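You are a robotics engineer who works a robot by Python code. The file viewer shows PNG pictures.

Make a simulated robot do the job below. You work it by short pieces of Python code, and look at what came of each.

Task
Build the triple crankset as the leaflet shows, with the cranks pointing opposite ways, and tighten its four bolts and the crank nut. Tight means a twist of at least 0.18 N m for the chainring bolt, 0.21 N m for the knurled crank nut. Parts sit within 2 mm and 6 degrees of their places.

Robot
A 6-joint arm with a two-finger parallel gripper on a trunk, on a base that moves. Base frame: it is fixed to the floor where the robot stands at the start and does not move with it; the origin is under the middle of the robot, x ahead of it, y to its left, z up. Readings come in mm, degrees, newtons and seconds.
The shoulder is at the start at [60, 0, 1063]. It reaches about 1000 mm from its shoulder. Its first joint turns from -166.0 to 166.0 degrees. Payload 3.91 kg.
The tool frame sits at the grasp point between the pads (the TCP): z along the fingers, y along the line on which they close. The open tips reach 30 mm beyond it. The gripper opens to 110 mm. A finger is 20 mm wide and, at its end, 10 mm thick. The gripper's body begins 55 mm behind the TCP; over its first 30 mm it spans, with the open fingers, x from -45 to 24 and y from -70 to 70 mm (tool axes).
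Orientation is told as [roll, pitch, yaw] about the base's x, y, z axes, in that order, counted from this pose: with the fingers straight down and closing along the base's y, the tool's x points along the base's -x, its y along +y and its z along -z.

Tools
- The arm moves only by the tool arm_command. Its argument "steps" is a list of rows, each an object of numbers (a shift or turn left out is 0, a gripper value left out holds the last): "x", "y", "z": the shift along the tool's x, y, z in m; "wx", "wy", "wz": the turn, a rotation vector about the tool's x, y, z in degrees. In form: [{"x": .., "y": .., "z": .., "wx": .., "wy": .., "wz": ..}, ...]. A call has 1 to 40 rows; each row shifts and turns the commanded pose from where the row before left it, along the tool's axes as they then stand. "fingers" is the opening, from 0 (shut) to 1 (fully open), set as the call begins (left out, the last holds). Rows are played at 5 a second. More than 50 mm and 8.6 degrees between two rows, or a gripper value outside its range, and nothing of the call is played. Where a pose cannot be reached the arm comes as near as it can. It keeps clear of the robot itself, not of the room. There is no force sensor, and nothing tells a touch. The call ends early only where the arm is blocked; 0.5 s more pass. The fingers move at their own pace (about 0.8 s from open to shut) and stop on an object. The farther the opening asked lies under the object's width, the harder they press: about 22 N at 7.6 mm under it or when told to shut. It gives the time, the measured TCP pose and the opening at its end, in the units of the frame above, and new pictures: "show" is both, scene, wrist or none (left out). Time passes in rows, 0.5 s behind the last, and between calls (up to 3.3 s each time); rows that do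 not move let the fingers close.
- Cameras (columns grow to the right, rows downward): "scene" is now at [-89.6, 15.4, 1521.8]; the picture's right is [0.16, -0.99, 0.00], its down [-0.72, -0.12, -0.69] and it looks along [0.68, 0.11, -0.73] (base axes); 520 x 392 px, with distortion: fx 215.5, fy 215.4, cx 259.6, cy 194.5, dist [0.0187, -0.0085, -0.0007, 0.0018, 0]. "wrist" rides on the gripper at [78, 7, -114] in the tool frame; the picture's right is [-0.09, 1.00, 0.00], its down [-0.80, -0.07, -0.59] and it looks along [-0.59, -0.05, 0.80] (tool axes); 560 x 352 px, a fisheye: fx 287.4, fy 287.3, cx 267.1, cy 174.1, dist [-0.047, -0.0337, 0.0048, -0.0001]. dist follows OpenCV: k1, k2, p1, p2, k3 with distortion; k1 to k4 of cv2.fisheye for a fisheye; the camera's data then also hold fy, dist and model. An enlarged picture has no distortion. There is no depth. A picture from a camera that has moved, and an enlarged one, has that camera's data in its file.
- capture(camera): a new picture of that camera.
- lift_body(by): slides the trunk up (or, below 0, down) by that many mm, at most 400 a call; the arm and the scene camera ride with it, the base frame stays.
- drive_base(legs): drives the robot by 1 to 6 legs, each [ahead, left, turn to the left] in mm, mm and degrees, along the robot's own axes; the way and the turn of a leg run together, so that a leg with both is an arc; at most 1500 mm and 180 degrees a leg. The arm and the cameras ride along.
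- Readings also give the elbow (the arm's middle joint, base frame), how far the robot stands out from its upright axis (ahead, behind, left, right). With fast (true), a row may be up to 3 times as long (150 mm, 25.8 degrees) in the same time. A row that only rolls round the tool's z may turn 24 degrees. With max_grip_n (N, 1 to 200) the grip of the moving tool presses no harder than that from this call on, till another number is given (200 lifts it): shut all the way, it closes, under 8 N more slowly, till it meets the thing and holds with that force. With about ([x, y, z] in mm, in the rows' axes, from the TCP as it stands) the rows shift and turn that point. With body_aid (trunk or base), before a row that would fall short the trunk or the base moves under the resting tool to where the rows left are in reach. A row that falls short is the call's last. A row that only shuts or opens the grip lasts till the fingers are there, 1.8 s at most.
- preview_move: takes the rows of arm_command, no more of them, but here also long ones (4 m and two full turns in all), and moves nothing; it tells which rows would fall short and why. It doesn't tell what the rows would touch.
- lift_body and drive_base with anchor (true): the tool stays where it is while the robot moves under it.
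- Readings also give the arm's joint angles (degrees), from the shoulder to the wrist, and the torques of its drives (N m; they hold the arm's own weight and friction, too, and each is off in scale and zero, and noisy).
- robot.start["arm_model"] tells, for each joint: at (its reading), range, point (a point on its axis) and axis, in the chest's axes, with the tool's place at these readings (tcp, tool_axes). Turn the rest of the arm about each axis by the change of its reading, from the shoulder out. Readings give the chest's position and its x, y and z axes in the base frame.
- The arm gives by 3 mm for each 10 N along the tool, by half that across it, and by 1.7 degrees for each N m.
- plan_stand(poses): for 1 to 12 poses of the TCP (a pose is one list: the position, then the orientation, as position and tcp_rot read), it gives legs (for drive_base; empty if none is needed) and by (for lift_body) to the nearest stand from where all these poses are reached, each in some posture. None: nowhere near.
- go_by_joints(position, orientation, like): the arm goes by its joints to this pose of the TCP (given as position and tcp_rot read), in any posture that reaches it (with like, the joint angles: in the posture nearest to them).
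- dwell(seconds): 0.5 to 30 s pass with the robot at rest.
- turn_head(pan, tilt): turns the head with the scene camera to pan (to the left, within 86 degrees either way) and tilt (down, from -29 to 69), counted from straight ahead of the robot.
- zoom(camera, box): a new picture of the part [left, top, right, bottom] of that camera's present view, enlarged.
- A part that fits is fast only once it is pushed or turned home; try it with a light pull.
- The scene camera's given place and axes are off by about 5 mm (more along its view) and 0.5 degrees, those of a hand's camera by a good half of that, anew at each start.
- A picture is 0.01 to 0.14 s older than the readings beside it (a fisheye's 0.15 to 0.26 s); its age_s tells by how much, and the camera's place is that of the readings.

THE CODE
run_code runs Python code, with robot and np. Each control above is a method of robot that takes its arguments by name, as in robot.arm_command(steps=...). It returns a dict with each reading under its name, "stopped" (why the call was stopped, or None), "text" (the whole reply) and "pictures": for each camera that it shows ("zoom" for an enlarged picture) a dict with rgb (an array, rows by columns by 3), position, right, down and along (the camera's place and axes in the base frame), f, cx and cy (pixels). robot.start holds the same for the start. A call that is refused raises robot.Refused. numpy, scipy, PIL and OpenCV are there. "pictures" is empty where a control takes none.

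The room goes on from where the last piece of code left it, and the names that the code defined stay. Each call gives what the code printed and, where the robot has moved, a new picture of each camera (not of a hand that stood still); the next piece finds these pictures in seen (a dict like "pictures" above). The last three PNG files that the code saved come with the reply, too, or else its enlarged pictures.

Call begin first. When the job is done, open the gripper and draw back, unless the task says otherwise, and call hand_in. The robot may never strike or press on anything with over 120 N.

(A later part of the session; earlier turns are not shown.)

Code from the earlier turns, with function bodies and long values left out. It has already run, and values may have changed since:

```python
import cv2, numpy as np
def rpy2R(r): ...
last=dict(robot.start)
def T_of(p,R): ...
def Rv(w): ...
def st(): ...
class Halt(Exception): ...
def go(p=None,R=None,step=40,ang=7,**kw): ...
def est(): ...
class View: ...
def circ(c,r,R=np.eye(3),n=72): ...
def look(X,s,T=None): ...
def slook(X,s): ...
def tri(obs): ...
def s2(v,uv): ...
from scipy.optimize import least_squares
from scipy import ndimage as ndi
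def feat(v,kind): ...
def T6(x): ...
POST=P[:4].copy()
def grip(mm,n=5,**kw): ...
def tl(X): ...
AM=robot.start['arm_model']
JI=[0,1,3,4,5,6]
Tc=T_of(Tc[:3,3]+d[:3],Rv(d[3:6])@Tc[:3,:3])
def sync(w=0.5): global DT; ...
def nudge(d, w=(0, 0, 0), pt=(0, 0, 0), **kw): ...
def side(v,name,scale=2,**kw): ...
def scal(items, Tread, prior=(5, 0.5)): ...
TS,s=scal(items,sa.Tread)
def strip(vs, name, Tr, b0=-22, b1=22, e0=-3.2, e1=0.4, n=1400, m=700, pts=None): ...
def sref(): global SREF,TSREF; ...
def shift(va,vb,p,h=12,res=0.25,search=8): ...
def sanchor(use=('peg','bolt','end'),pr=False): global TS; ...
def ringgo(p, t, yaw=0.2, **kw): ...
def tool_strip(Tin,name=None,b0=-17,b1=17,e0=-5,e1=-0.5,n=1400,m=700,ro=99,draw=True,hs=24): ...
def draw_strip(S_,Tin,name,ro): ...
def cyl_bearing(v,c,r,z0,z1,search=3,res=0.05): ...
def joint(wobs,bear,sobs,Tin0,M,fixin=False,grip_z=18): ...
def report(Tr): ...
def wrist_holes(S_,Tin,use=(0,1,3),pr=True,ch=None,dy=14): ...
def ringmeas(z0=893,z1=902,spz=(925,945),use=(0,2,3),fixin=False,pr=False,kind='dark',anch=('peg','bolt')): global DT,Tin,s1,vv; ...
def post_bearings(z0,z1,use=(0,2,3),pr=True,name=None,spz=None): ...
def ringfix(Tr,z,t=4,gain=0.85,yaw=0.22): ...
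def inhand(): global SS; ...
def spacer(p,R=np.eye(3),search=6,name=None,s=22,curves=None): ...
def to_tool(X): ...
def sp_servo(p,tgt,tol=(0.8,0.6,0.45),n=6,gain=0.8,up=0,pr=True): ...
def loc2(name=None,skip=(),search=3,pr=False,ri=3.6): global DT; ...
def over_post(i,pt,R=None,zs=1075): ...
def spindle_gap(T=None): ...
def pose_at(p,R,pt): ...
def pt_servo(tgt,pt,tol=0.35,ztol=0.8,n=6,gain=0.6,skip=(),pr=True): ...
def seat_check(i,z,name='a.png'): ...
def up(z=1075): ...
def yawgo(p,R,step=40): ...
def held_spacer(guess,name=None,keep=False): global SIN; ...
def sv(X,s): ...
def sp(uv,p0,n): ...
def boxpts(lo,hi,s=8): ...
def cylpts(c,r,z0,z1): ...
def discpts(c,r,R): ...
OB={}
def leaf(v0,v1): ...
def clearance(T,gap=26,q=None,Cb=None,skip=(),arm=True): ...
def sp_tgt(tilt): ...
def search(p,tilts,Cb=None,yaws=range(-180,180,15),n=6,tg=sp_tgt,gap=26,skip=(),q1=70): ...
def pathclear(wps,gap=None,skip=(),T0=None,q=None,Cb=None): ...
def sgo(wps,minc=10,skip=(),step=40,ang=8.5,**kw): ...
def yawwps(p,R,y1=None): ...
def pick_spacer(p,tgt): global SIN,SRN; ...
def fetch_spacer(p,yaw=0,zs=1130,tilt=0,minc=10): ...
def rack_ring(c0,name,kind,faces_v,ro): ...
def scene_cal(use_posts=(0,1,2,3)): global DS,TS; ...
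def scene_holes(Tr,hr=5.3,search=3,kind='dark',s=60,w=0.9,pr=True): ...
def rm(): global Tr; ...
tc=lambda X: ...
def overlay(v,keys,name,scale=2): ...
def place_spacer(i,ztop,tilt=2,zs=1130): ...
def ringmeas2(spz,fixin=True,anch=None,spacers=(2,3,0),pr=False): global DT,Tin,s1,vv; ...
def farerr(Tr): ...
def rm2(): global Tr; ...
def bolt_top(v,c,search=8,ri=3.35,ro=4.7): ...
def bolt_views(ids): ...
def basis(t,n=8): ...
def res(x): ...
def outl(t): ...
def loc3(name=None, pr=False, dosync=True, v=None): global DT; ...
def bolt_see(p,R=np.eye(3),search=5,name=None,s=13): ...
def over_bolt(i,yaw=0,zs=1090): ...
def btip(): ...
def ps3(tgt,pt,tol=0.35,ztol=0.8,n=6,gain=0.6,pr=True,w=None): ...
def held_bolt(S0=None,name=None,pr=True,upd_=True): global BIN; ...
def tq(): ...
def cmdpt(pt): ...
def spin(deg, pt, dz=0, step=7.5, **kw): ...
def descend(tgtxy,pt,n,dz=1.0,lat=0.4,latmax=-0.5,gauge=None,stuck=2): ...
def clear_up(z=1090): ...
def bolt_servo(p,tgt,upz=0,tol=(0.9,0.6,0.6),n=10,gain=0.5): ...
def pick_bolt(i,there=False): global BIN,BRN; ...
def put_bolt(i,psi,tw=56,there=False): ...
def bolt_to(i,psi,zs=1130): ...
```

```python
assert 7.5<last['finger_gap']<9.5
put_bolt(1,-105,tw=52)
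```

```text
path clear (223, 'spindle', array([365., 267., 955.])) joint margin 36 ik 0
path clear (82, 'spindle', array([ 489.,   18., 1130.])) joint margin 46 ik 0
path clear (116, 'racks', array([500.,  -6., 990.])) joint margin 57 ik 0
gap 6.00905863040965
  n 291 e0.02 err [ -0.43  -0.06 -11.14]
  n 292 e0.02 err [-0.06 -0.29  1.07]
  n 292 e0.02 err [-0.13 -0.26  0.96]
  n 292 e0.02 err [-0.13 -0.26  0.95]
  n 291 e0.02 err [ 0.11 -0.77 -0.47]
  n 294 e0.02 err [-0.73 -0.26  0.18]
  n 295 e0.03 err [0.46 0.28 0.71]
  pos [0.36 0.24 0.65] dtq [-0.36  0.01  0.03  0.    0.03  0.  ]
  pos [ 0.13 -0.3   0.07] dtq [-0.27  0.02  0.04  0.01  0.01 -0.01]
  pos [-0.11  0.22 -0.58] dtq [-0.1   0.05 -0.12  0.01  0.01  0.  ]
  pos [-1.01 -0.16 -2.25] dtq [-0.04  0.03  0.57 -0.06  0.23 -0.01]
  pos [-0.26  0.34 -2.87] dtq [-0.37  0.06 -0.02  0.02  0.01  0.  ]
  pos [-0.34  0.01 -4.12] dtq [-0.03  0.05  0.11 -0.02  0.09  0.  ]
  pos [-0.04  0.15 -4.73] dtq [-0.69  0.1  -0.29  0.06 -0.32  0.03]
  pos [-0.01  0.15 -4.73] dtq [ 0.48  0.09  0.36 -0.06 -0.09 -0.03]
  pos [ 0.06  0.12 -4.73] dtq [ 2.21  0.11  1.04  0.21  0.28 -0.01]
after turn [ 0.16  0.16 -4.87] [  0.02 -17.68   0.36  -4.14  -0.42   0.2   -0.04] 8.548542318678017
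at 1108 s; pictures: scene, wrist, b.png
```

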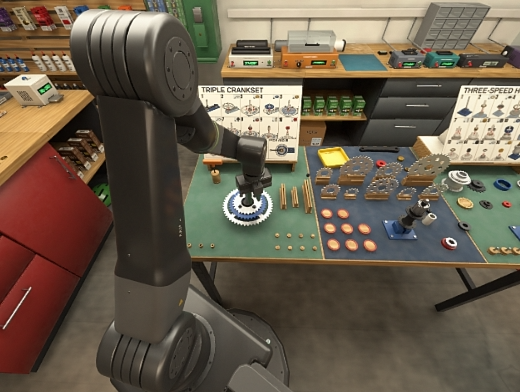

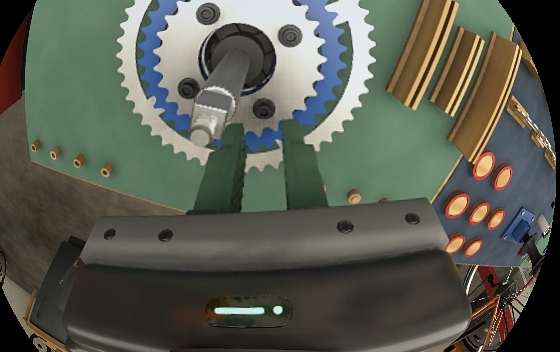

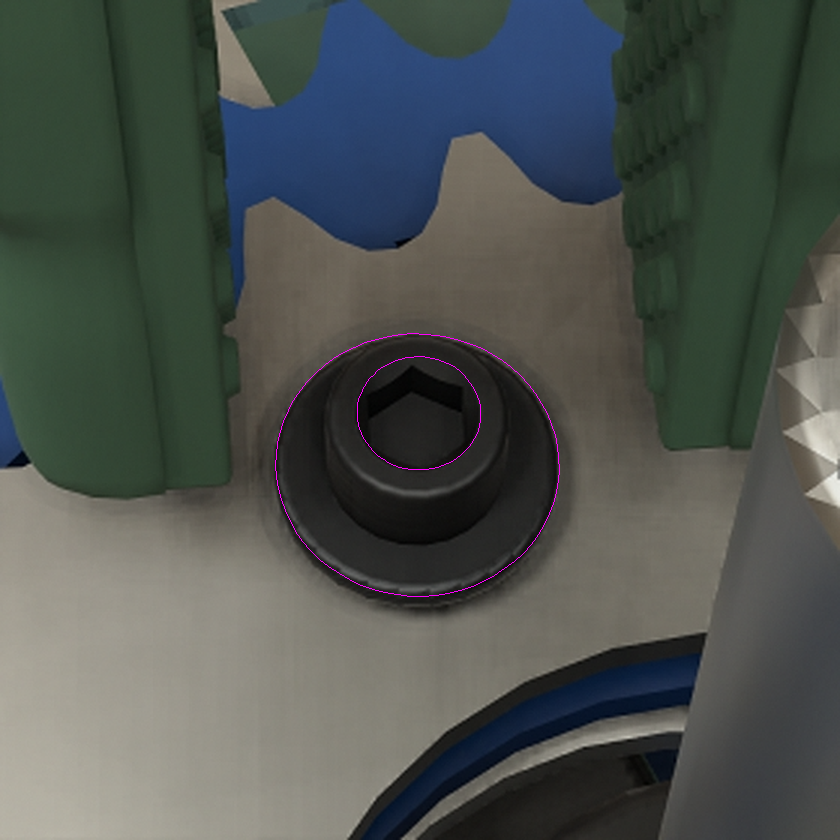

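```python
clear_up(1110)
print(OB['key'].min(0),OB['key'].max(0),OB['leafL'].min(0),OB['leafL'].max(0))
sgo(yawwps([560,150,1110],[0,0,0])); grip(90,2)
sgo([([620,177,1030],[0,-10,0])]); sync(); st()
vk1=look([701,177,935],90); vk1.show('a.png',2)
sk=slook([701,177,935],85); sk.T=TS; sk.show('b.png',2)
```

```text
[685. 132. 850.] [ 717.  222. 1005.] [ 755. -180.  850.] [ 975.  235. 1200.]
path clear (60, 'spindle', array([ 507.,   18., 1110.])) joint margin 38 ik 0
path clear (55, 'key', array([ 620.,  177., 1030.])) joint margin 53 ik 0
t1118 cmd [ 620.  177. 1030.] [  0. -10.   0.] | meas-cmd [-2.5  5.4  0.9] [-0.1   0.1  -0.12] gap 90.2 J [48.8, 41.7, 0.0, 80.6, -2.5, 47.9, 11.4]
at 1117 s; pictures: scene, wrist, a.png, b.png
```

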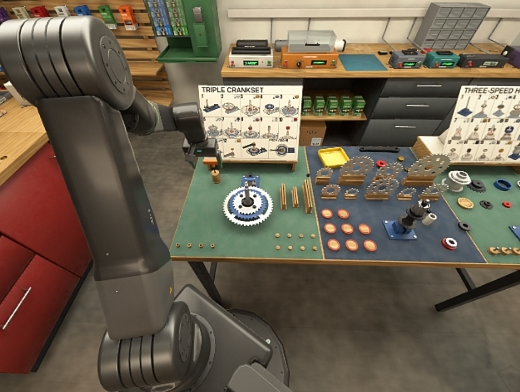

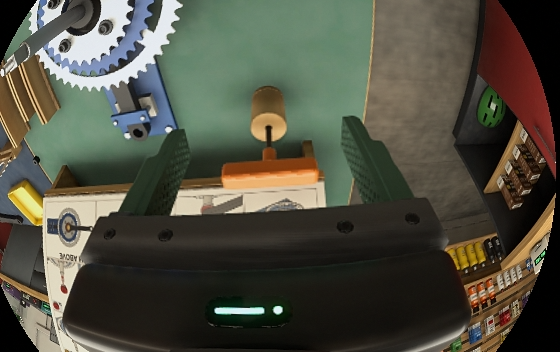

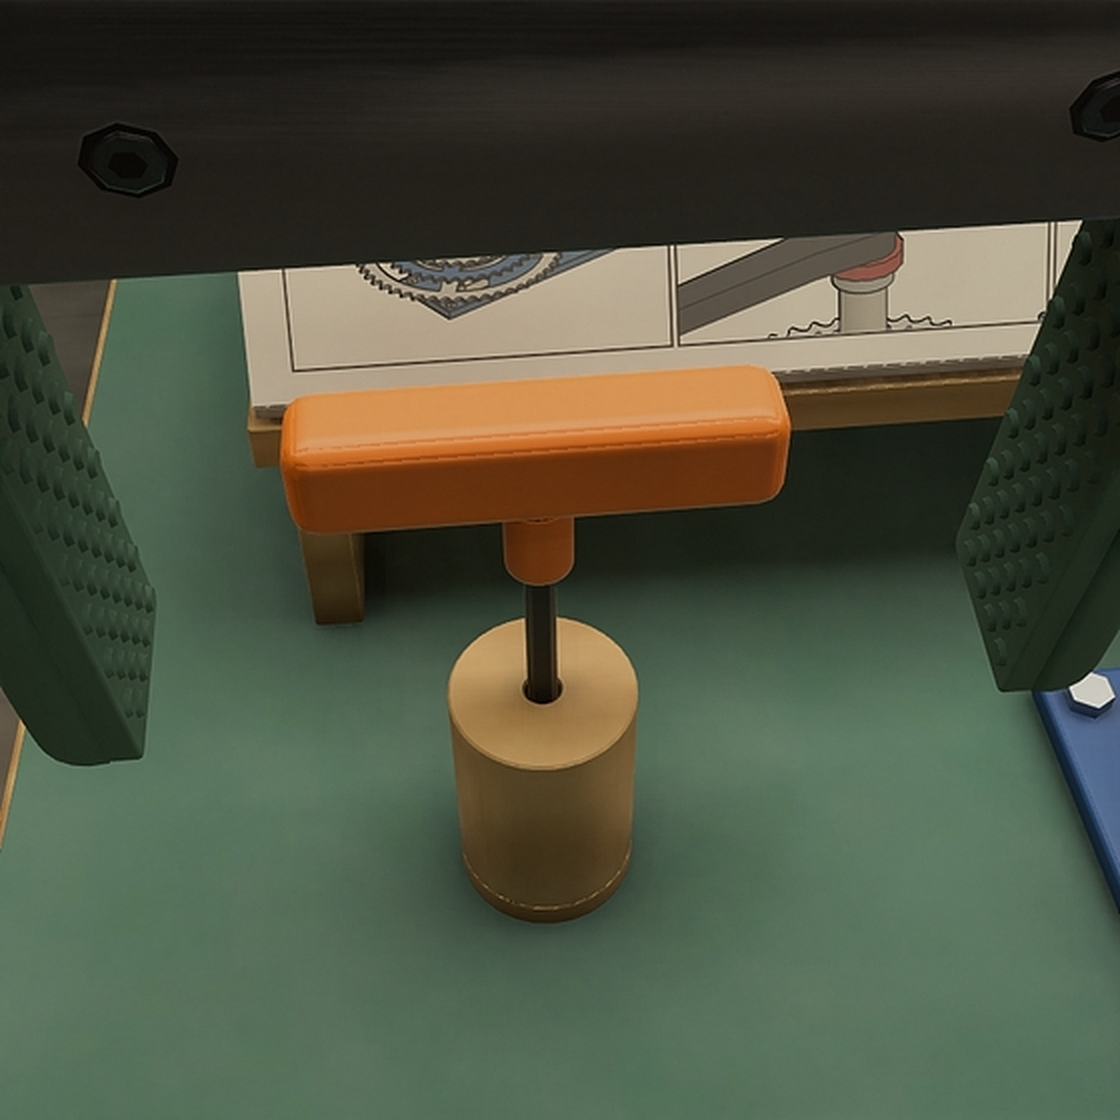

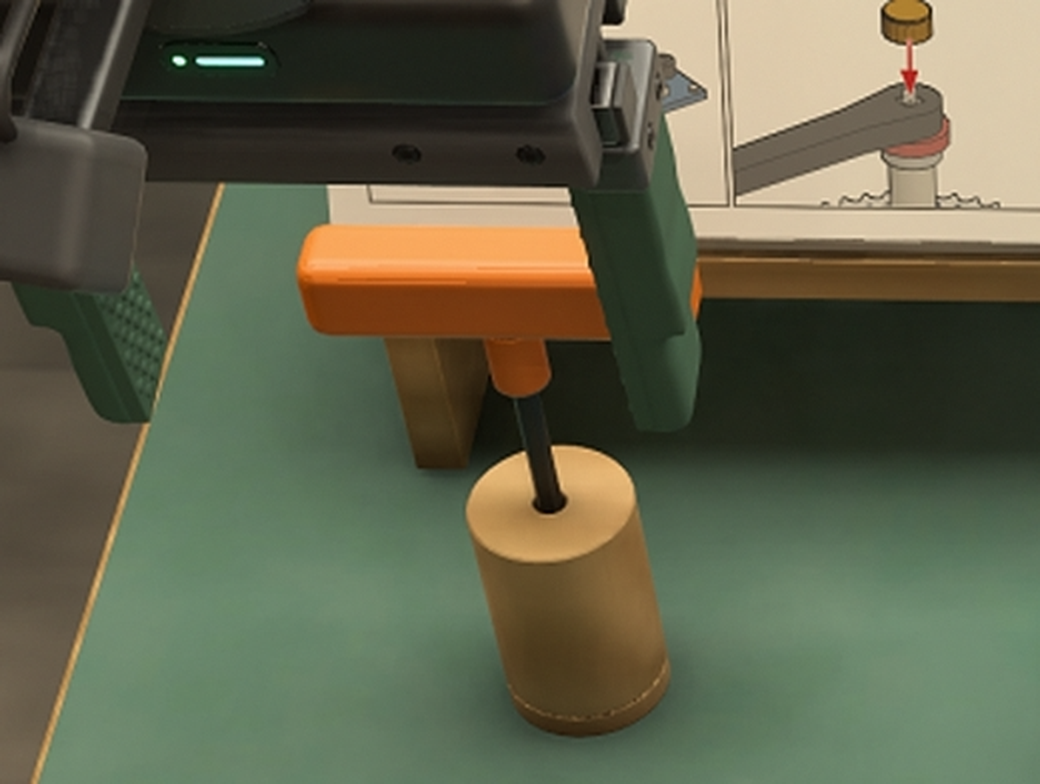

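```python
sgo([([620,177,1085],[0,0,0]),([680,140,1085],[0,0,75])]); sync(); st()
vk2=look([701,177,935],75); vk2.show('a.png',2)
sk=slook([701,177,935],85); sk.T=TS; sk.show('b.png',2)
```

```text
path clear (50, 'key', array([ 654.,  156., 1085.])) joint margin 40 ik 0
t1121 cmd [ 680.  140. 1085.] [-0. -0. 75.] | meas-cmd [-1.5  -0.04  0.9 ] [ 0.08  0.29 -0.4 ] gap 90.2 J [54.0, 48.7, 0.0, 56.2, 0.0, 75.4, -70.0]
at 1121 s; pictures: scene, wrist, a.png, b.png
```

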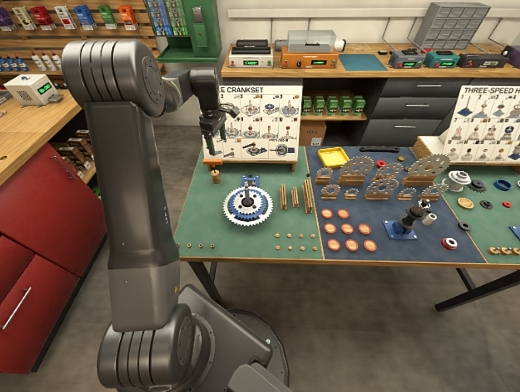

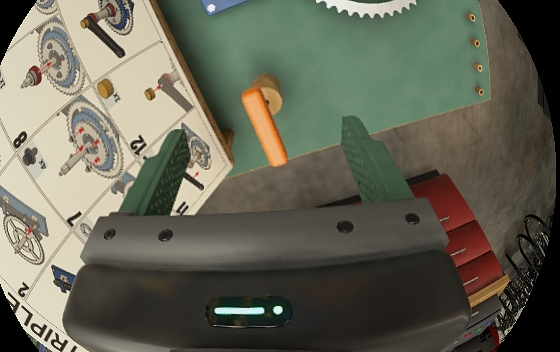

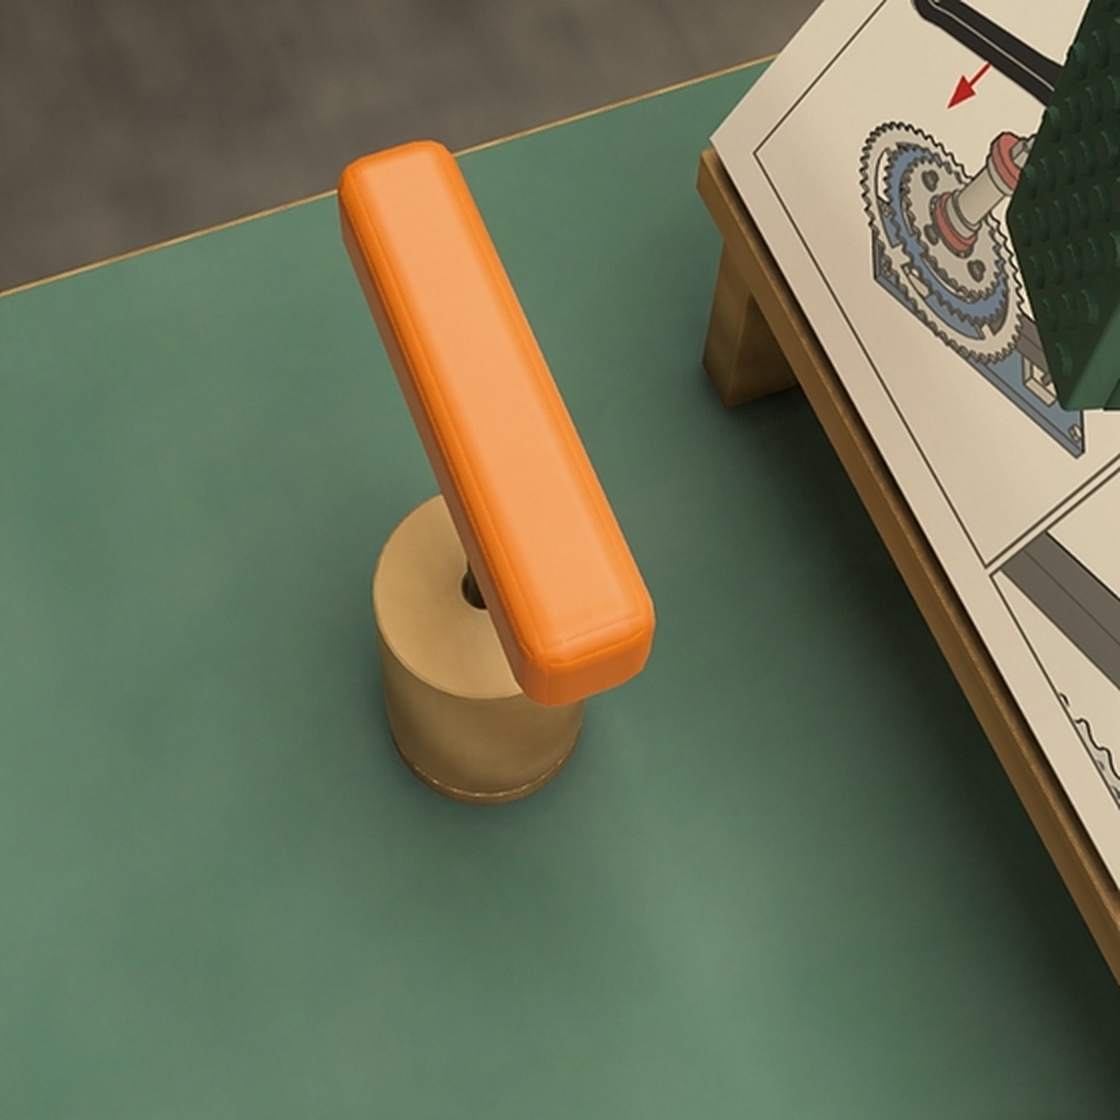

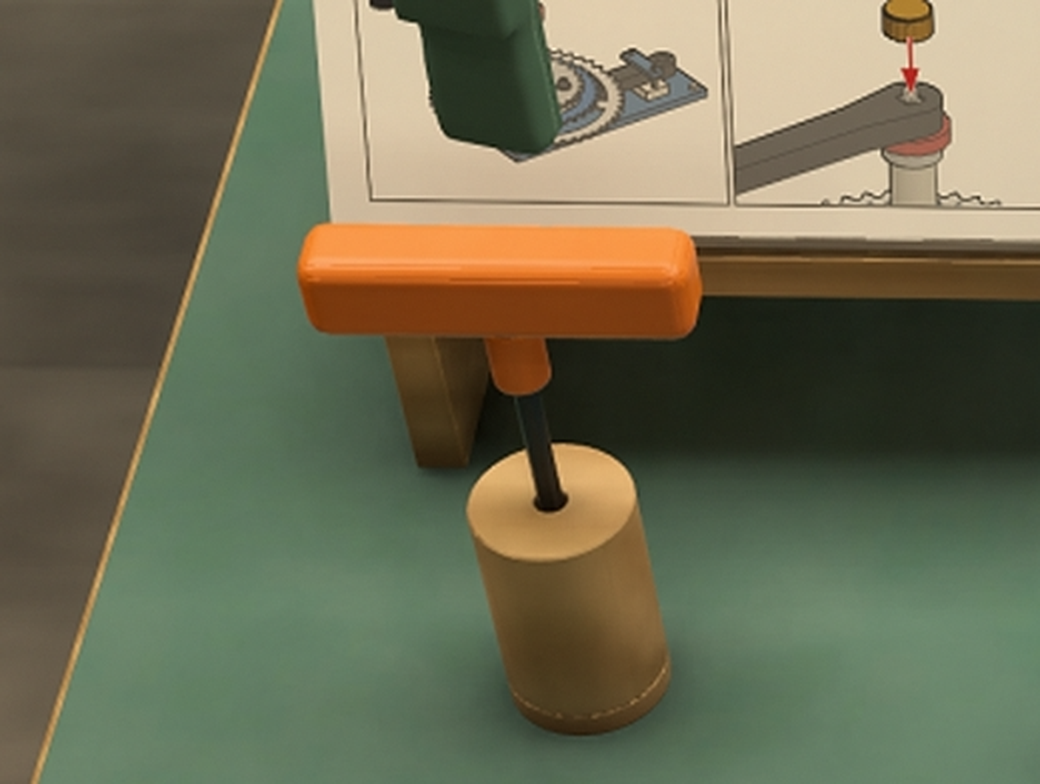

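```python
H1=tri([s2(vk1,(543,691)),s2(vk2,(482,590)),s2(sk,(550,501))]); print('hole',H1)
C1=tri([s2(vk1,(535,415)),s2(vk2,(488,385)),s2(sk,(500,244))]); print('top centre',C1)
from skimage import measure
```

```text
hole (array([691.7 , 180.93, 904.41]), array([0.65, 0.89, 1.15]))
top centre (array([693.01, 180.33, 974.1 ]), array([1.34, 1.19, 1.86]))
Traceback (most recent call last):
  File "code127", line 3, in <module>
    from skimage import measure
ModuleNotFoundError: No module named 'skimage'
at 1121 s; pictures: none, as the robot has not moved
```

```python
def orange_pts(v,seed,step=4):
    a=v.rgb.astype(np.float32);f=(a[...,0]-a[...,1])/(a[...,0]+a[...,1]+a[...,2]+10)
    m=(f>0.135).astype(np.uint8);m=cv2.morphologyEx(m,cv2.MORPH_OPEN,np.ones((3,3),np.uint8))
    n,lab=cv2.connectedComponents(m);q=np.round(v.proj(seed)).astype(int);m=(lab==lab[q[1],q[0]]).astype(np.uint8)
    cs,_=cv2.findContours(m,cv2.RETR_EXTERNAL,cv2.CHAIN_APPROX_NONE);c=max(cs,key=len)[:,0].astype(float)
    return c[::step]
def ray_box(o,d,T,h):
    o2=(o-T[:3,3])@T[:3,:3];d2=d@T[:3,:3];t0=-(d2@o2);lo=t0-60;hi=t0+60
    def F(t): return np.linalg.norm(np.maximum(np.abs(o2+d2*t[:,None])-h,0),axis=1)+np.minimum((np.abs(o2+d2*t[:,None])-h).max(1),0)
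    for k in range(34):
        a=lo+(hi-lo)*0.382;b=lo+(hi-lo)*0.618;m=F(a)<F(b);hi=np.where(m,b,hi);lo=np.where(m,lo,a)
    return F((lo+hi)/2)
seed=[692.5,180.5,970];VS=[vk1,vk2,sk];PT=[orange_pts(v,seed) for v in VS];RY=[v.ray(p) for v,p in zip(VS,PT)]
def f(x):
    T=T_of(x[:3],Rv(x[3:6]));r=[]
    for k,(v,d) in enumerate(zip(VS,RY)): r+=list((ray_box(v.T[:3,3]+x[10+3*k:13+3*k],d,T,x[6:9]-x[9])-x[9])/(0.15 if k<2 else 0.4))
    return np.r_[r,x[10:16]/0.6,x[16:]/1.5]
s=least_squares(f,np.r_[692.5,180.5,966,0,0,0,8,35,8,3,np.zeros(9)],loss='cauchy',f_scale=1.5,diff_step=None,x_scale=1.0); x=s.x; print(x.round(2),np.median(abs(s.fun)))
KT=T_of(x[:3],Rv(x[3:6]));KH=x[6:9].copy();KR=x[9]
def boxcurves(T,h):
    c=np.array([[1,1],[1,-1],[-1,-1],[-1,1],[1,1]]);return [np.c_[c*h[:2],np.full(5,z)]@T[:3,:3].T+T[:3,3] for z in (h[2],-h[2])]
HH=np.array([691.7,180.9,904.4])
for k,v in enumerate(VS):
    v.show('k%d.png'%k,1.5,curves=boxcurves(KT,KH)+[circ(HH,3.3),circ(HH,16),circ([HH[0],HH[1],850],16),circ(KT[:3,3]-[0,0,27],5)],pts=None)
```

```text
[ 6.73e+02  1.79e+02  1.03e+03  4.29e+00 -1.22e+01 -1.33e+01  4.33e+08  3.00e+08  0.00e+00 -2.04e+08  2.45e+01 -6.94e+00 -8.62e+00  2.00e-02
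 -8.00e-02 -1.70e+01 -5.44e+00 -3.00e-01 -2.96e+01] 2.3047129313151043e-05
at 1121 s; pictures: k0.png, k1.png, k2.png
```

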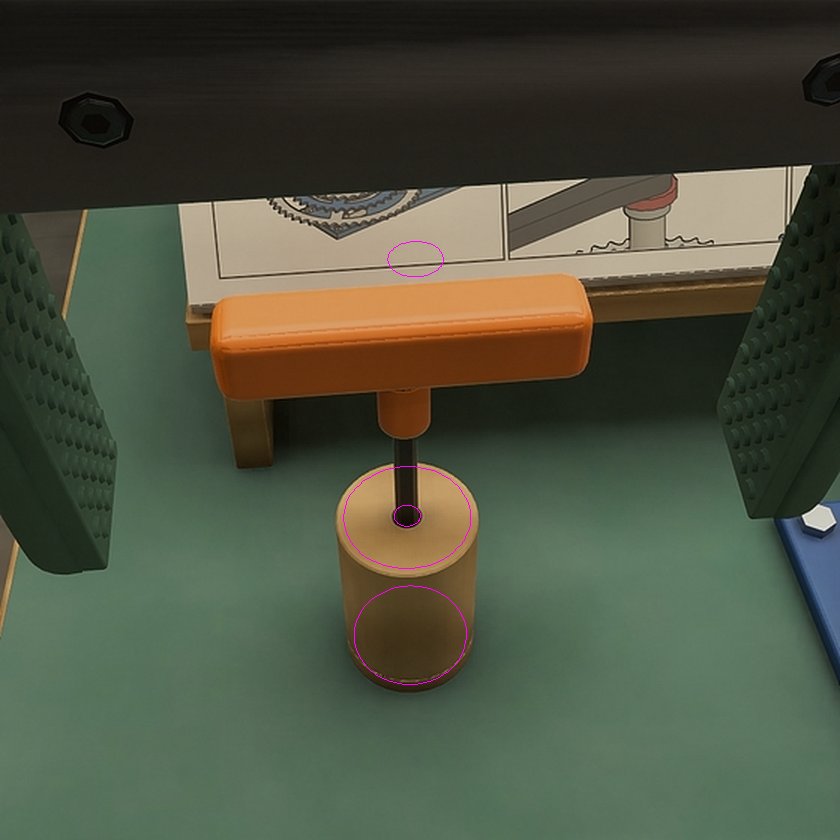

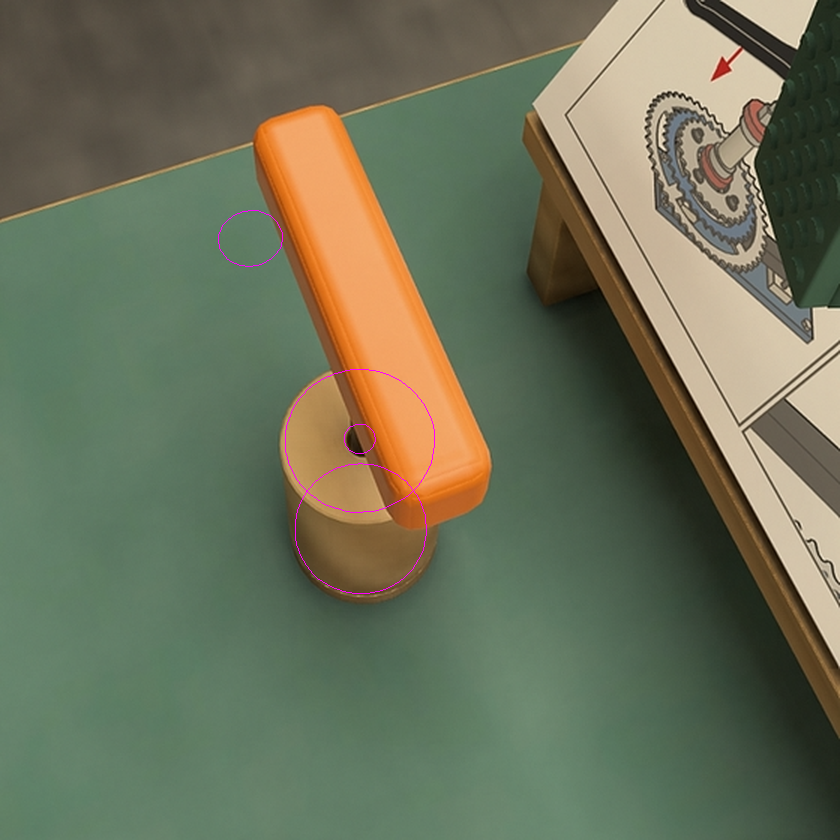

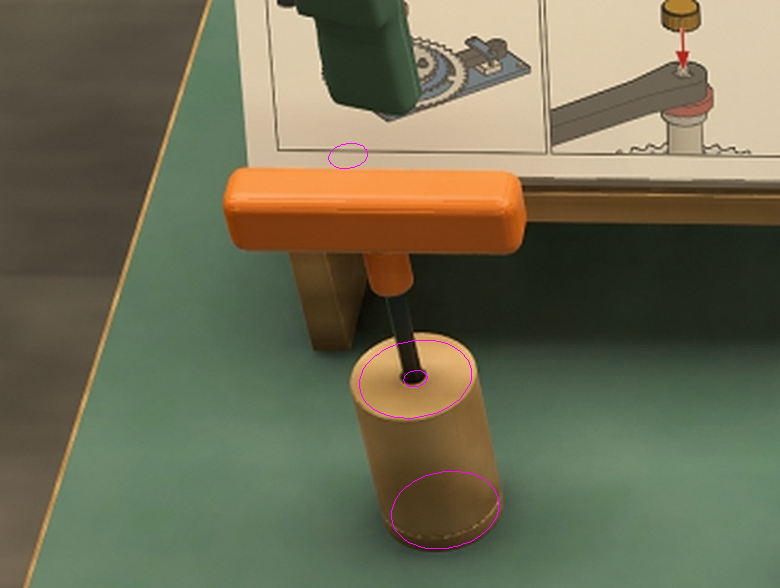

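```python
def edge_pts(v,T,h,r,w=1.5,n=160,kind=None):
    # silhouette samples of a rounded box, refined on the picture's orange contrast
    a=v.rgb.astype(np.float32);F=ndi.gaussian_filter(a,(0.7,0.7,0))
    g=np.array([[sx,sy,sz] for sx in (-1,1) for sy in (-1,1) for sz in (-1,1)])*(h-r)
    ph=np.random.RandomState(0).randn(400,3);ph/=np.linalg.norm(ph,axis=1)[:,None]
    P=(g[:,None,:]+r*ph[None]).reshape(-1,3)@T[:3,:3].T+T[:3,3];uv=v.proj(P).astype(np.float32)
    hull=cv2.convexHull(uv)[:,0].astype(float);hull=np.vstack([hull,hull[:1]]);L=np.r_[0,np.cumsum(np.linalg.norm(np.diff(hull,axis=0),axis=1))]
    s_=np.linspace(0,L[-1],n,endpoint=False);Q=np.c_[np.interp(s_,L,hull[:,0]),np.interp(s_,L,hull[:,1])]
    tg=np.roll(Q,-1,0)-np.roll(Q,1,0);tg/=np.linalg.norm(tg,axis=1)[:,None];N=np.c_[tg[:,1],-tg[:,0]]
    if ((Q-Q.mean(0))*N).sum()<0: N=-N
    pxmm=np.linalg.norm(v.proj(T[:3,3]+v.T[:3,0])-v.proj(T[:3,3]));tt=np.linspace(-w*pxmm,w*pxmm,41)
    S=(Q[:,None,:]+N[:,None,:]*tt[None,:,None]).astype(np.float32)
    Pp=cv2.remap(F,S[...,0],S[...,1],cv2.INTER_LINEAR);o=Pp[...,0]-Pp[...,1]
    D=-ndi.gaussian_filter1d(o,1.2,axis=1,order=1,mode='nearest');k=D.argmax(1);ok=(o[:,:5].mean(1)-o[:,-5:].mean(1)>20)&(k>0)&(k<40)
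    H,W=o.shape;out=(Q+N*tt[k][:,None]);ok&=(Q[:,0]>3)&(Q[:,1]>3)&(Q[:,0]<a.shape[1]-4)&(Q[:,1]<a.shape[0]-4)
    return out[ok]
x=np.r_[692.8,180.4,966,0,0,0,8,35,8,3,np.zeros(9)]
for w in (3,1.5,0.8):
    VS2=[]
    for k,v in enumerate(VS):
        import copy; v2=copy.copy(v);v2.T=v.T.copy();v2.T[:3,3]+=x[10+3*k:13+3*k];VS2.append(v2)
    PT=[edge_pts(v,T_of(x[:3],Rv(x[3:6])),x[6:9],x[9],w=w) for v in VS2];RY=[v.ray(p) for v,p in zip(VS,PT)]
    lo=np.r_[685,170,955,-4,-4,-10,5,30,5,1,np.full(9,-4)];hi=np.r_[700,190,980,4,4,10,11,42,12,4.9,np.full(9,4)]
    s=least_squares(f,x,loss='cauchy',f_scale=1.5,bounds=(lo,hi));x=s.x;print([len(p) for p in PT],x.round(2),np.median(abs(s.fun)))
KT=T_of(x[:3],Rv(x[3:6]));KH=x[6:9].copy();KR=x[9]
for k,v in enumerate(VS2[:2]):
    v.show('k%d.png'%k,1.5,curves=boxcurves(KT,KH)+[circ(HH,3.3),circ(HH,17.7),circ([HH[0],HH[1],850],17.7),circ(KT[:3,3]-[0,0,25],5)],pts=None)
```

```text
[116, 136, 116] [692.63 180.19 966.18   0.13  -0.07   0.26   8.67  37.     7.98   1.25   0.41  -0.34   0.2    0.3    0.3   -0.18  -0.64  -0.93  -0.27] 0.2053540059101211
[118, 118, 126] [692.13 180.64 966.34   0.02   0.52   0.2    8.91  39.83   9.79   4.9    0.43  -0.16  -0.06  -0.29   0.34   0.15  -0.58  -1.06  -0.57] 0.2953910922013314
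[151, 141, 150] [692.07 180.8  966.42   0.07   0.9    0.2    8.86  39.99   9.82   4.9    0.48  -0.21  -0.07  -0.34   0.38   0.17  -0.49  -0.87  -0.63] 0.31787460537354784
at 1121 s; pictures: k0.png, k1.png
```

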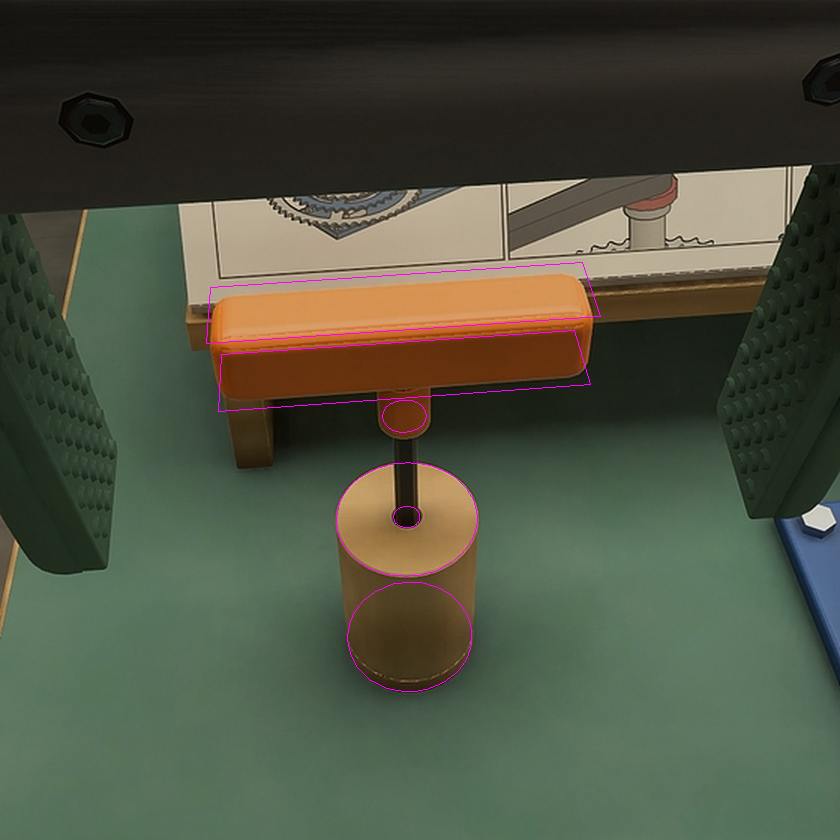

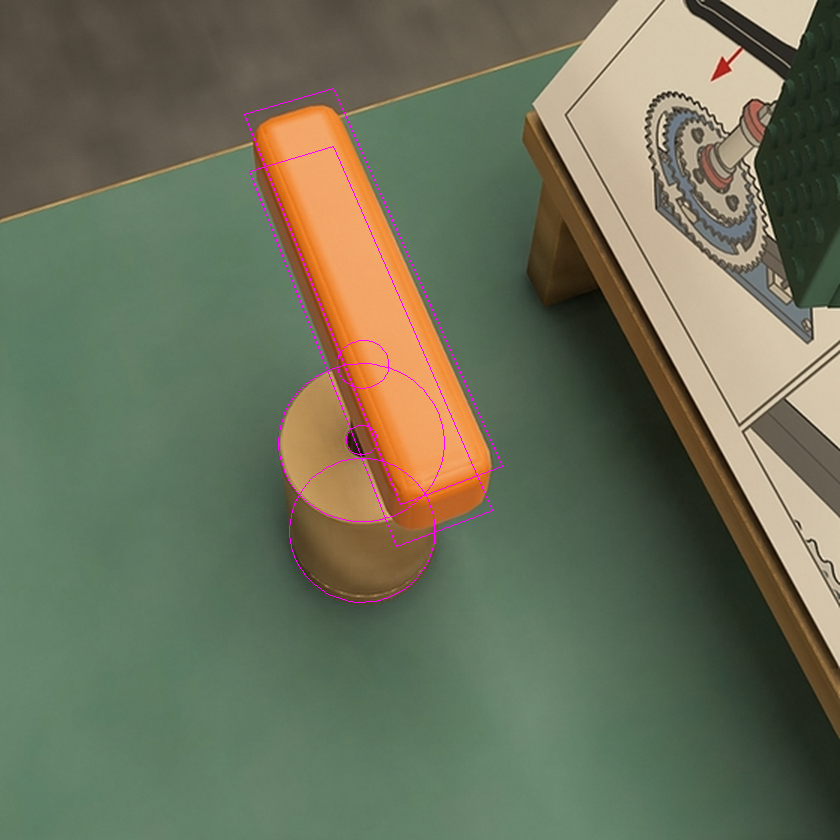

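```python
KT0=KT.copy()
OB['key']=np.vstack([np.array([[692+a,180.8+b,z] for a in (-9,0,9) for b in np.arange(-40,41,10) for z in (956,976.5)]),np.vstack([circ([691.7,180.9,z],18,n=12) for z in (855,870,890,904.5)]),np.array([[692,180.8,z] for z in range(905,960,10)])])
BZ={0:11.7,1:11.7,2:11.7,3:11.7}; TURN={0:0,1:0,2:0,3:0}; A0={2:75,3:-15,0:163,1:-105}
BG=np.array([3,0,25.3])
def hexang(v,c):
    F=np.log(ndi.gaussian_filter(feat(v,'lum'),1.0)+4);a=np.radians(np.arange(0,360,3.));best=None
    X=[c+np.c_[r*np.cos(a),r*np.sin(a),np.full(len(a),-dz)] for r,dz in ((2.75,0.55),(2.85,0.45),(2.95,0.35))]
    P_=np.mean([v.sample(x_,F) for x_ in X],0);o=v.T[:2,3]-c[:2];w=np.clip(0.35-np.cos(a-np.arctan2(o[1],o[0])),0,1)
    P_=P_-ndi.gaussian_filter1d(P_,9,mode='wrap');z=(P_*w*np.exp(6j*a)).sum()/w.sum()
    return ((np.degrees(np.angle(-z))/6)%60),abs(z)
def head_z(i,v=None,name=None):
    # height of the bolt's top from its flange and head outlines, with the bolt on its post's axis
    v=v or look(POST[i]+[0,0,BZ[i]-3],14);F=np.log(ndi.gaussian_filter(feat(v,'lum'),0.8)+4)
    o=v.T[:2,3]-POST[i][:2];a0=np.arctan2(o[1],o[0]);zs=np.arange(7,13.5,0.04);sc=[]
    a=a0+np.pi+np.radians(np.linspace(-22,22,15));U=np.c_[np.cos(a),np.sin(a),0*a]
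    for z in zs:
        c=POST[i]+[0,0,z-0.35];sc.append((v.sample(c+U*4.95,F)-v.sample(c+U*4.7,F)).mean())
    z=zs[int(np.argmax(sc))]
    if name: c=POST[i]+[0,0,z];v.show(name,1.5,curves=[circ(c,3.28),circ(c-[0,0,6.2],7.75)])
    return z,v
def to_bolt(i,psi,zs=1110):
    R=rpy2R([0,2,psi]);SB=BG;q=POST[i]-R@SB;grip(16,2)
    if Tc[2,3]<zs-30: sgo([([Tc[0,3],Tc[1,3],zs],None)],step=30,minc=5)
    sgo(yawwps([q[0],q[1],zs],R));go([q[0],q[1],1070]);sync();e_=Tc[:3,3]-est()[:3,3]
    sgo([([q[0]+e_[0]/2,q[1]+e_[1]/2,990],None)],step=25,skip=('spindle',))
    ps3(POST[i]+[0,0,45],SB,tol=1.2,ztol=5,n=2,pr=False)
    g=spindle_gap(pose_at(POST[i]+[0,0,8],est()[:3,:3],SB));print('gap',g)
    if g<4.5: raise Halt('spindle gap')
    ps3(POST[i]+[0,0,BZ[i]+8],SB,tol=0.8,ztol=2,n=4,pr=False)
    d=ps3(POST[i]+[0,0,BZ[i]+0.2],SB,tol=0.7,n=6,gain=0.45,pr=False);print('at bolt',d)
def stroke(i,tw=58,pr=True):
    loc3();d=POST[i]+[0,0,BZ[i]]-tl(BG)
    for k in range(3):
        if np.hypot(*d[:2])<1.0 and -1.2<d[2]<0.5: break
        nudge(d*0.5,pt=BG);loc3();d=POST[i]+[0,0,BZ[i]]-tl(BG)
    else: raise Halt('off the bolt %s'%d)
    pt=to_tool(POST[i]+[0,0,BZ[i]]);v=look(POST[i]+[0,0,BZ[i]-3],14);z,_=head_z(i,v);h0=hexang(v,POST[i]+[0,0,BZ[i]])
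    grip(0,4)
    if not 7.5<last['finger_gap']<9.6: st();raise Halt('gap')
    t0=tq();spin(tw,pt,dz=-tw/360,step=8.4);t1=tq();g1=last['finger_gap']
    loc3();d1=POST[i]+[0,0,BZ[i]]-tl(pt);v=look(POST[i]+[0,0,BZ[i]-3],14);h1=hexang(v,POST[i]+[0,0,BZ[i]])
    grip(15,3);spin(-tw,pt,step=8.4,);t2=tq();nudge(d*0.3,pt=BG) if np.linalg.norm(d)>0.6 else None
    BZ[i]=max(BZ[i]-tw/360,8.5);TURN[i]+=tw
    if pr: print('turn %d z %.2f (exp %.2f) d'%(TURN[i],z,BZ[i]+tw/360),d,d1,'hex %.0f(%.2f) -> %.0f(%.2f)'%(h0+h1),'J6',t0[-1],t1[-1],t2[-1],'gap',g1)
    return t1[-1],v
import time; t_=time.time()
to_bolt(2,75)
for k in range(3): t,v=stroke(2)
v.show('a.png',1.5); head_z(2,name='b.png'); print(time.time()-t_)
```

```text
Traceback (most recent call last):
  File "code63", line 32, in clearance
    q,e=ik(T,qnow() if q is None else q,Cb);g=armgeo(q,Cb);wc,ax=g[4]
        ~~^^^^^^^^^^^^^^^^^^^^^^^^^^^^^^^^^
  File "code30", line 19, in ik
    s=least_squares(f,q0,method='lm');return s.x,np.linalg.norm(s.fun)
  File "code30", line 18, in f
    F=fk(q);return np.r_[F[:3,3]-G[:3,3],rv(F[:3,:3]@G[:3,:3].T)*4]
  File "code30", line 8, in fk
    out.append((T@np.r_[PT[i],1])[:3])
                  ~~~~~^^^^^^^^^
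ValueError: all the input arrays must have same number of dimensions, but the array at index 0 has 2 dimension(s) and the array at index 1 has 1 dimension(s)
at 1123 s; pictures: scene, wrist
```

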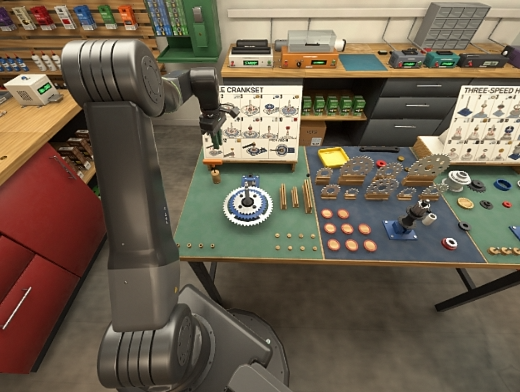

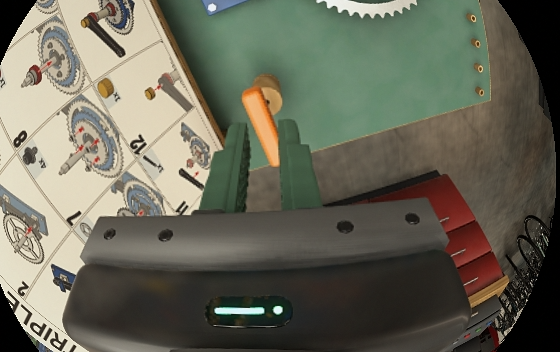

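```python
import linecache, types, dis, re
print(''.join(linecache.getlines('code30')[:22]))
def gl(co):
    s=set(i.argval for i in dis.get_instructions(co) if i.opname=='LOAD_GLOBAL')
    for c in co.co_consts:
        if isinstance(c,types.CodeType): s|=gl(c)
    return s
used={}
fs=[(k,o) for k,o in list(globals().items()) if isinstance(o,types.FunctionType)]+[(k,o) for k,o in vars(View).items() if isinstance(o,types.FunctionType)]
for k,o in fs:
    fn=o.__code__.co_filename
    if fn.startswith('code') and int(fn[4:])<=101:
        for g_ in gl(o.__code__): used.setdefault(g_,[]).append(k)
new=set()
for n in range(102,132):
    src=''.join(linecache.getlines('code%d'%n))
    if src:
        try: new|=set(i.argval for i in dis.get_instructions(compile(src,'x','exec')) if i.opname=='STORE_NAME')
        except Exception as e: pass
print({k:used[k] for k in new if k in used})
```

```text
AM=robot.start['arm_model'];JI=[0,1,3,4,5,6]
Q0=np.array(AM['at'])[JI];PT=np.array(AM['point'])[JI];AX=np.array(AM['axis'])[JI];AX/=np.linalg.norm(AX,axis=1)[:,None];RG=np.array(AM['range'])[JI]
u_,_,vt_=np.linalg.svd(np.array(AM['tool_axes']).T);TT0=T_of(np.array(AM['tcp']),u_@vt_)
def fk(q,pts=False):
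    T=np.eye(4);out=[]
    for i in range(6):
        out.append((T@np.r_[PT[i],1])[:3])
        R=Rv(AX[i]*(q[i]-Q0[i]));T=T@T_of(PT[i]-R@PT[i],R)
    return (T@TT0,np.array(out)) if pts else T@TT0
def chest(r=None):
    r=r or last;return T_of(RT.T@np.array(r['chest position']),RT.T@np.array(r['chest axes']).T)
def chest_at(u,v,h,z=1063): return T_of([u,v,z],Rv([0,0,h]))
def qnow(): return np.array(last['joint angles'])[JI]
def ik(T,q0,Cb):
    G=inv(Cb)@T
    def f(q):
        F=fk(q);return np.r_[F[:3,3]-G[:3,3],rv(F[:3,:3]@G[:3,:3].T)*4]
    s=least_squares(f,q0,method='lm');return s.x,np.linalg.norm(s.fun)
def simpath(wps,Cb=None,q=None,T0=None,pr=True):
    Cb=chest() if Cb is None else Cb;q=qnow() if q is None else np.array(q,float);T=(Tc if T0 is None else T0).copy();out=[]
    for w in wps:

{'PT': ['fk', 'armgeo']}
at 1123 s; pictures: none, as the robot has not moved
```

```python
PT=np.array(AM['point'])[JI]
t_=time.time()
to_bolt(2,75)
for k in range(3): t,v=stroke(2)
v.show('a.png',1.5); head_z(2,name='b.png'); print(time.time()-t_)
```

```text
path clear (63, 'spindle', array([ 555.,   56., 1110.])) joint margin 42 ik 0
path clear (121, 'key', array([555.,  57., 990.])) joint margin 57 ik 0
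gap 6.592213134892895
at bolt [ 0.27 -0.4  -0.31]
turn 58 z 11.56 (exp 11.70) d [ 0.24 -0.42 -0.56] [0.19 0.17 0.9 ] hex 30(0.00) -> 30(0.00) J6 -0.08 -0.12 -0.1 gap 8.4
turn 116 z 11.32 (exp 11.54) d [-0.28 -0.16  0.33] [ 0.63 -0.26 -0.52] hex 30(0.00) -> 30(0.00) J6 -0.09 -0.08 -0.05 gap 8.3
turn 174 z 11.20 (exp 11.38) d [ 0.21  0.03 -0.05] [-0.53 -0.1  -0.29] hex 30(0.00) -> 30(0.00) J6 -0.08 -0.07 -0.07 gap 8.4
78.70700263977051
at 1157 s; pictures: scene, wrist, a.png, b.png
```

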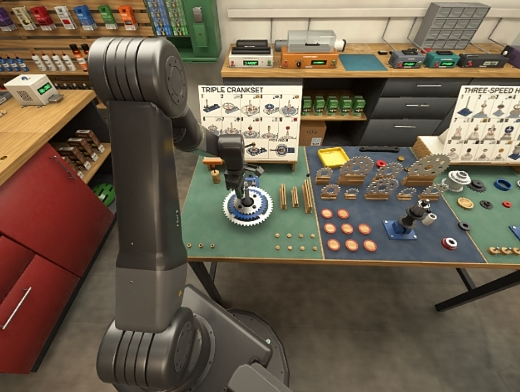

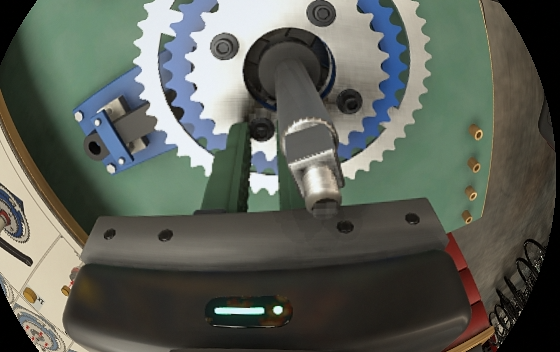

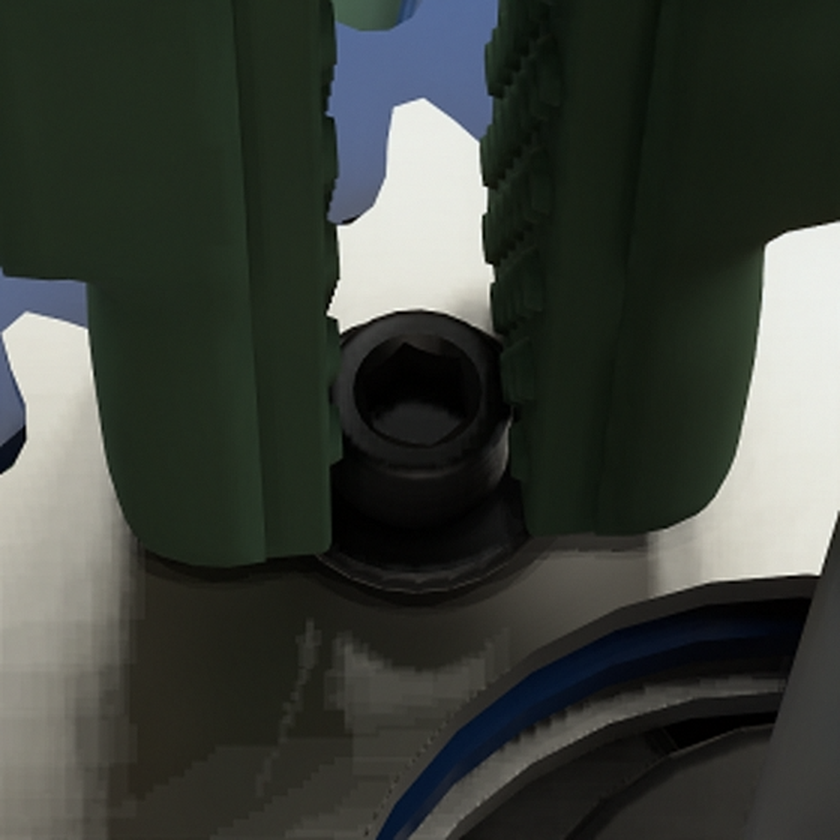

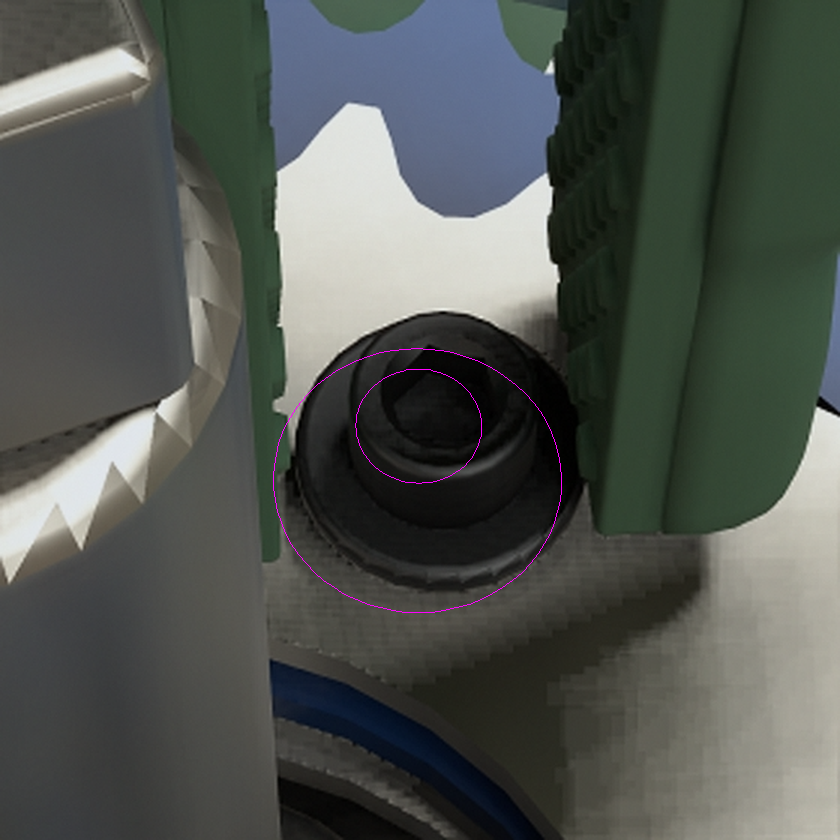

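```python
def hexang(v,c):
    F=np.log(ndi.gaussian_filter(feat(v,'lum'),1.0)+4);a=np.radians(np.arange(0,360,3.))
    X=[c+np.c_[r*np.cos(a),r*np.sin(a),np.full(len(a),-dz)] for r,dz in ((2.75,0.55),(2.85,0.45),(2.95,0.35))]
    P_=np.mean([np.ravel(v.sample(x_,F)) for x_ in X],0);o=v.T[:2,3]-c[:2];w=np.clip(0.35-np.cos(a-np.arctan2(o[1],o[0])),0,1)
    P_=P_-ndi.gaussian_filter1d(P_,9,mode='wrap');z=(P_*w*np.exp(6j*a)).sum()/w.sum()
    return ((np.degrees(np.angle(-z))/6)%60),abs(z)
t_=time.time()
for k in range(14):
    t,v=stroke(2)
    if abs(t+0.08)>0.1: break
v.show('a.png',1.5); loc3(); print(head_z(2,name='b.png')[0]); print(time.time()-t_)
```

```text
turn 232 z 11.04 (exp 11.22) d [ 0.13  0.37 -0.75] [ 0.17 -0.08 -0.35] hex 23(0.12) -> 29(0.03) J6 -0.15 -0.15 -0.05 gap 8.3
turn 290 z 10.92 (exp 11.06) d [-0.52 -0.83  0.12] [ 0.39 -0.35 -0.11] hex 18(0.14) -> 29(0.05) J6 -0.11 -0.1 -0.09 gap 8.4
turn 348 z 10.72 (exp 10.89) d [ 0.31  0.11 -0.26] [0.22 0.2  0.4 ] hex 19(0.14) -> 34(0.05) J6 -0.11 -0.11 -0.09 gap 8.6
turn 406 z 10.56 (exp 10.73) d [-0.05 -0.77 -0.67] [ 0.22  0.06 -0.39] hex 20(0.13) -> 32(0.04) J6 -0.06 -0.11 -0.07 gap 7.9
turn 464 z 10.36 (exp 10.57) d [ 0.56  0.39 -0.5 ] [0.17 0.31 0.78] hex 17(0.12) -> 34(0.04) J6 -0.05 -0.15 -0.09 gap 8.6
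turn 522 z 10.20 (exp 10.41) d [ 0.13  0.18 -0.67] [ 0.31 -0.   -0.49] hex 18(0.13) -> 27(0.04) J6 -0.06 -0.08 -0.06 gap 8.1
turn 580 z 10.04 (exp 10.25) d [0.37 0.78 0.46] [ 0.16  0.06 -0.37] hex 18(0.11) -> 35(0.04) J6 -0.06 -0.08 -0.05 gap 8.6
turn 638 z 9.88 (exp 10.09) d [0.82 0.09 0.48] [ 0.05  0.67 -0.27] hex 20(0.12) -> 36(0.06) J6 -0.08 -0.15 -0.05 gap 8.7
turn 696 z 9.72 (exp 9.93) d [ 0.38 -0.23 -0.17] [ 0.17  0.27 -0.18] hex 21(0.13) -> 35(0.06) J6 -0.09 -0.2 -0.08 gap 8.6
9.560000000000002
157.97174668312073
at 1228 s; pictures: scene, wrist, a.png, b.png
```

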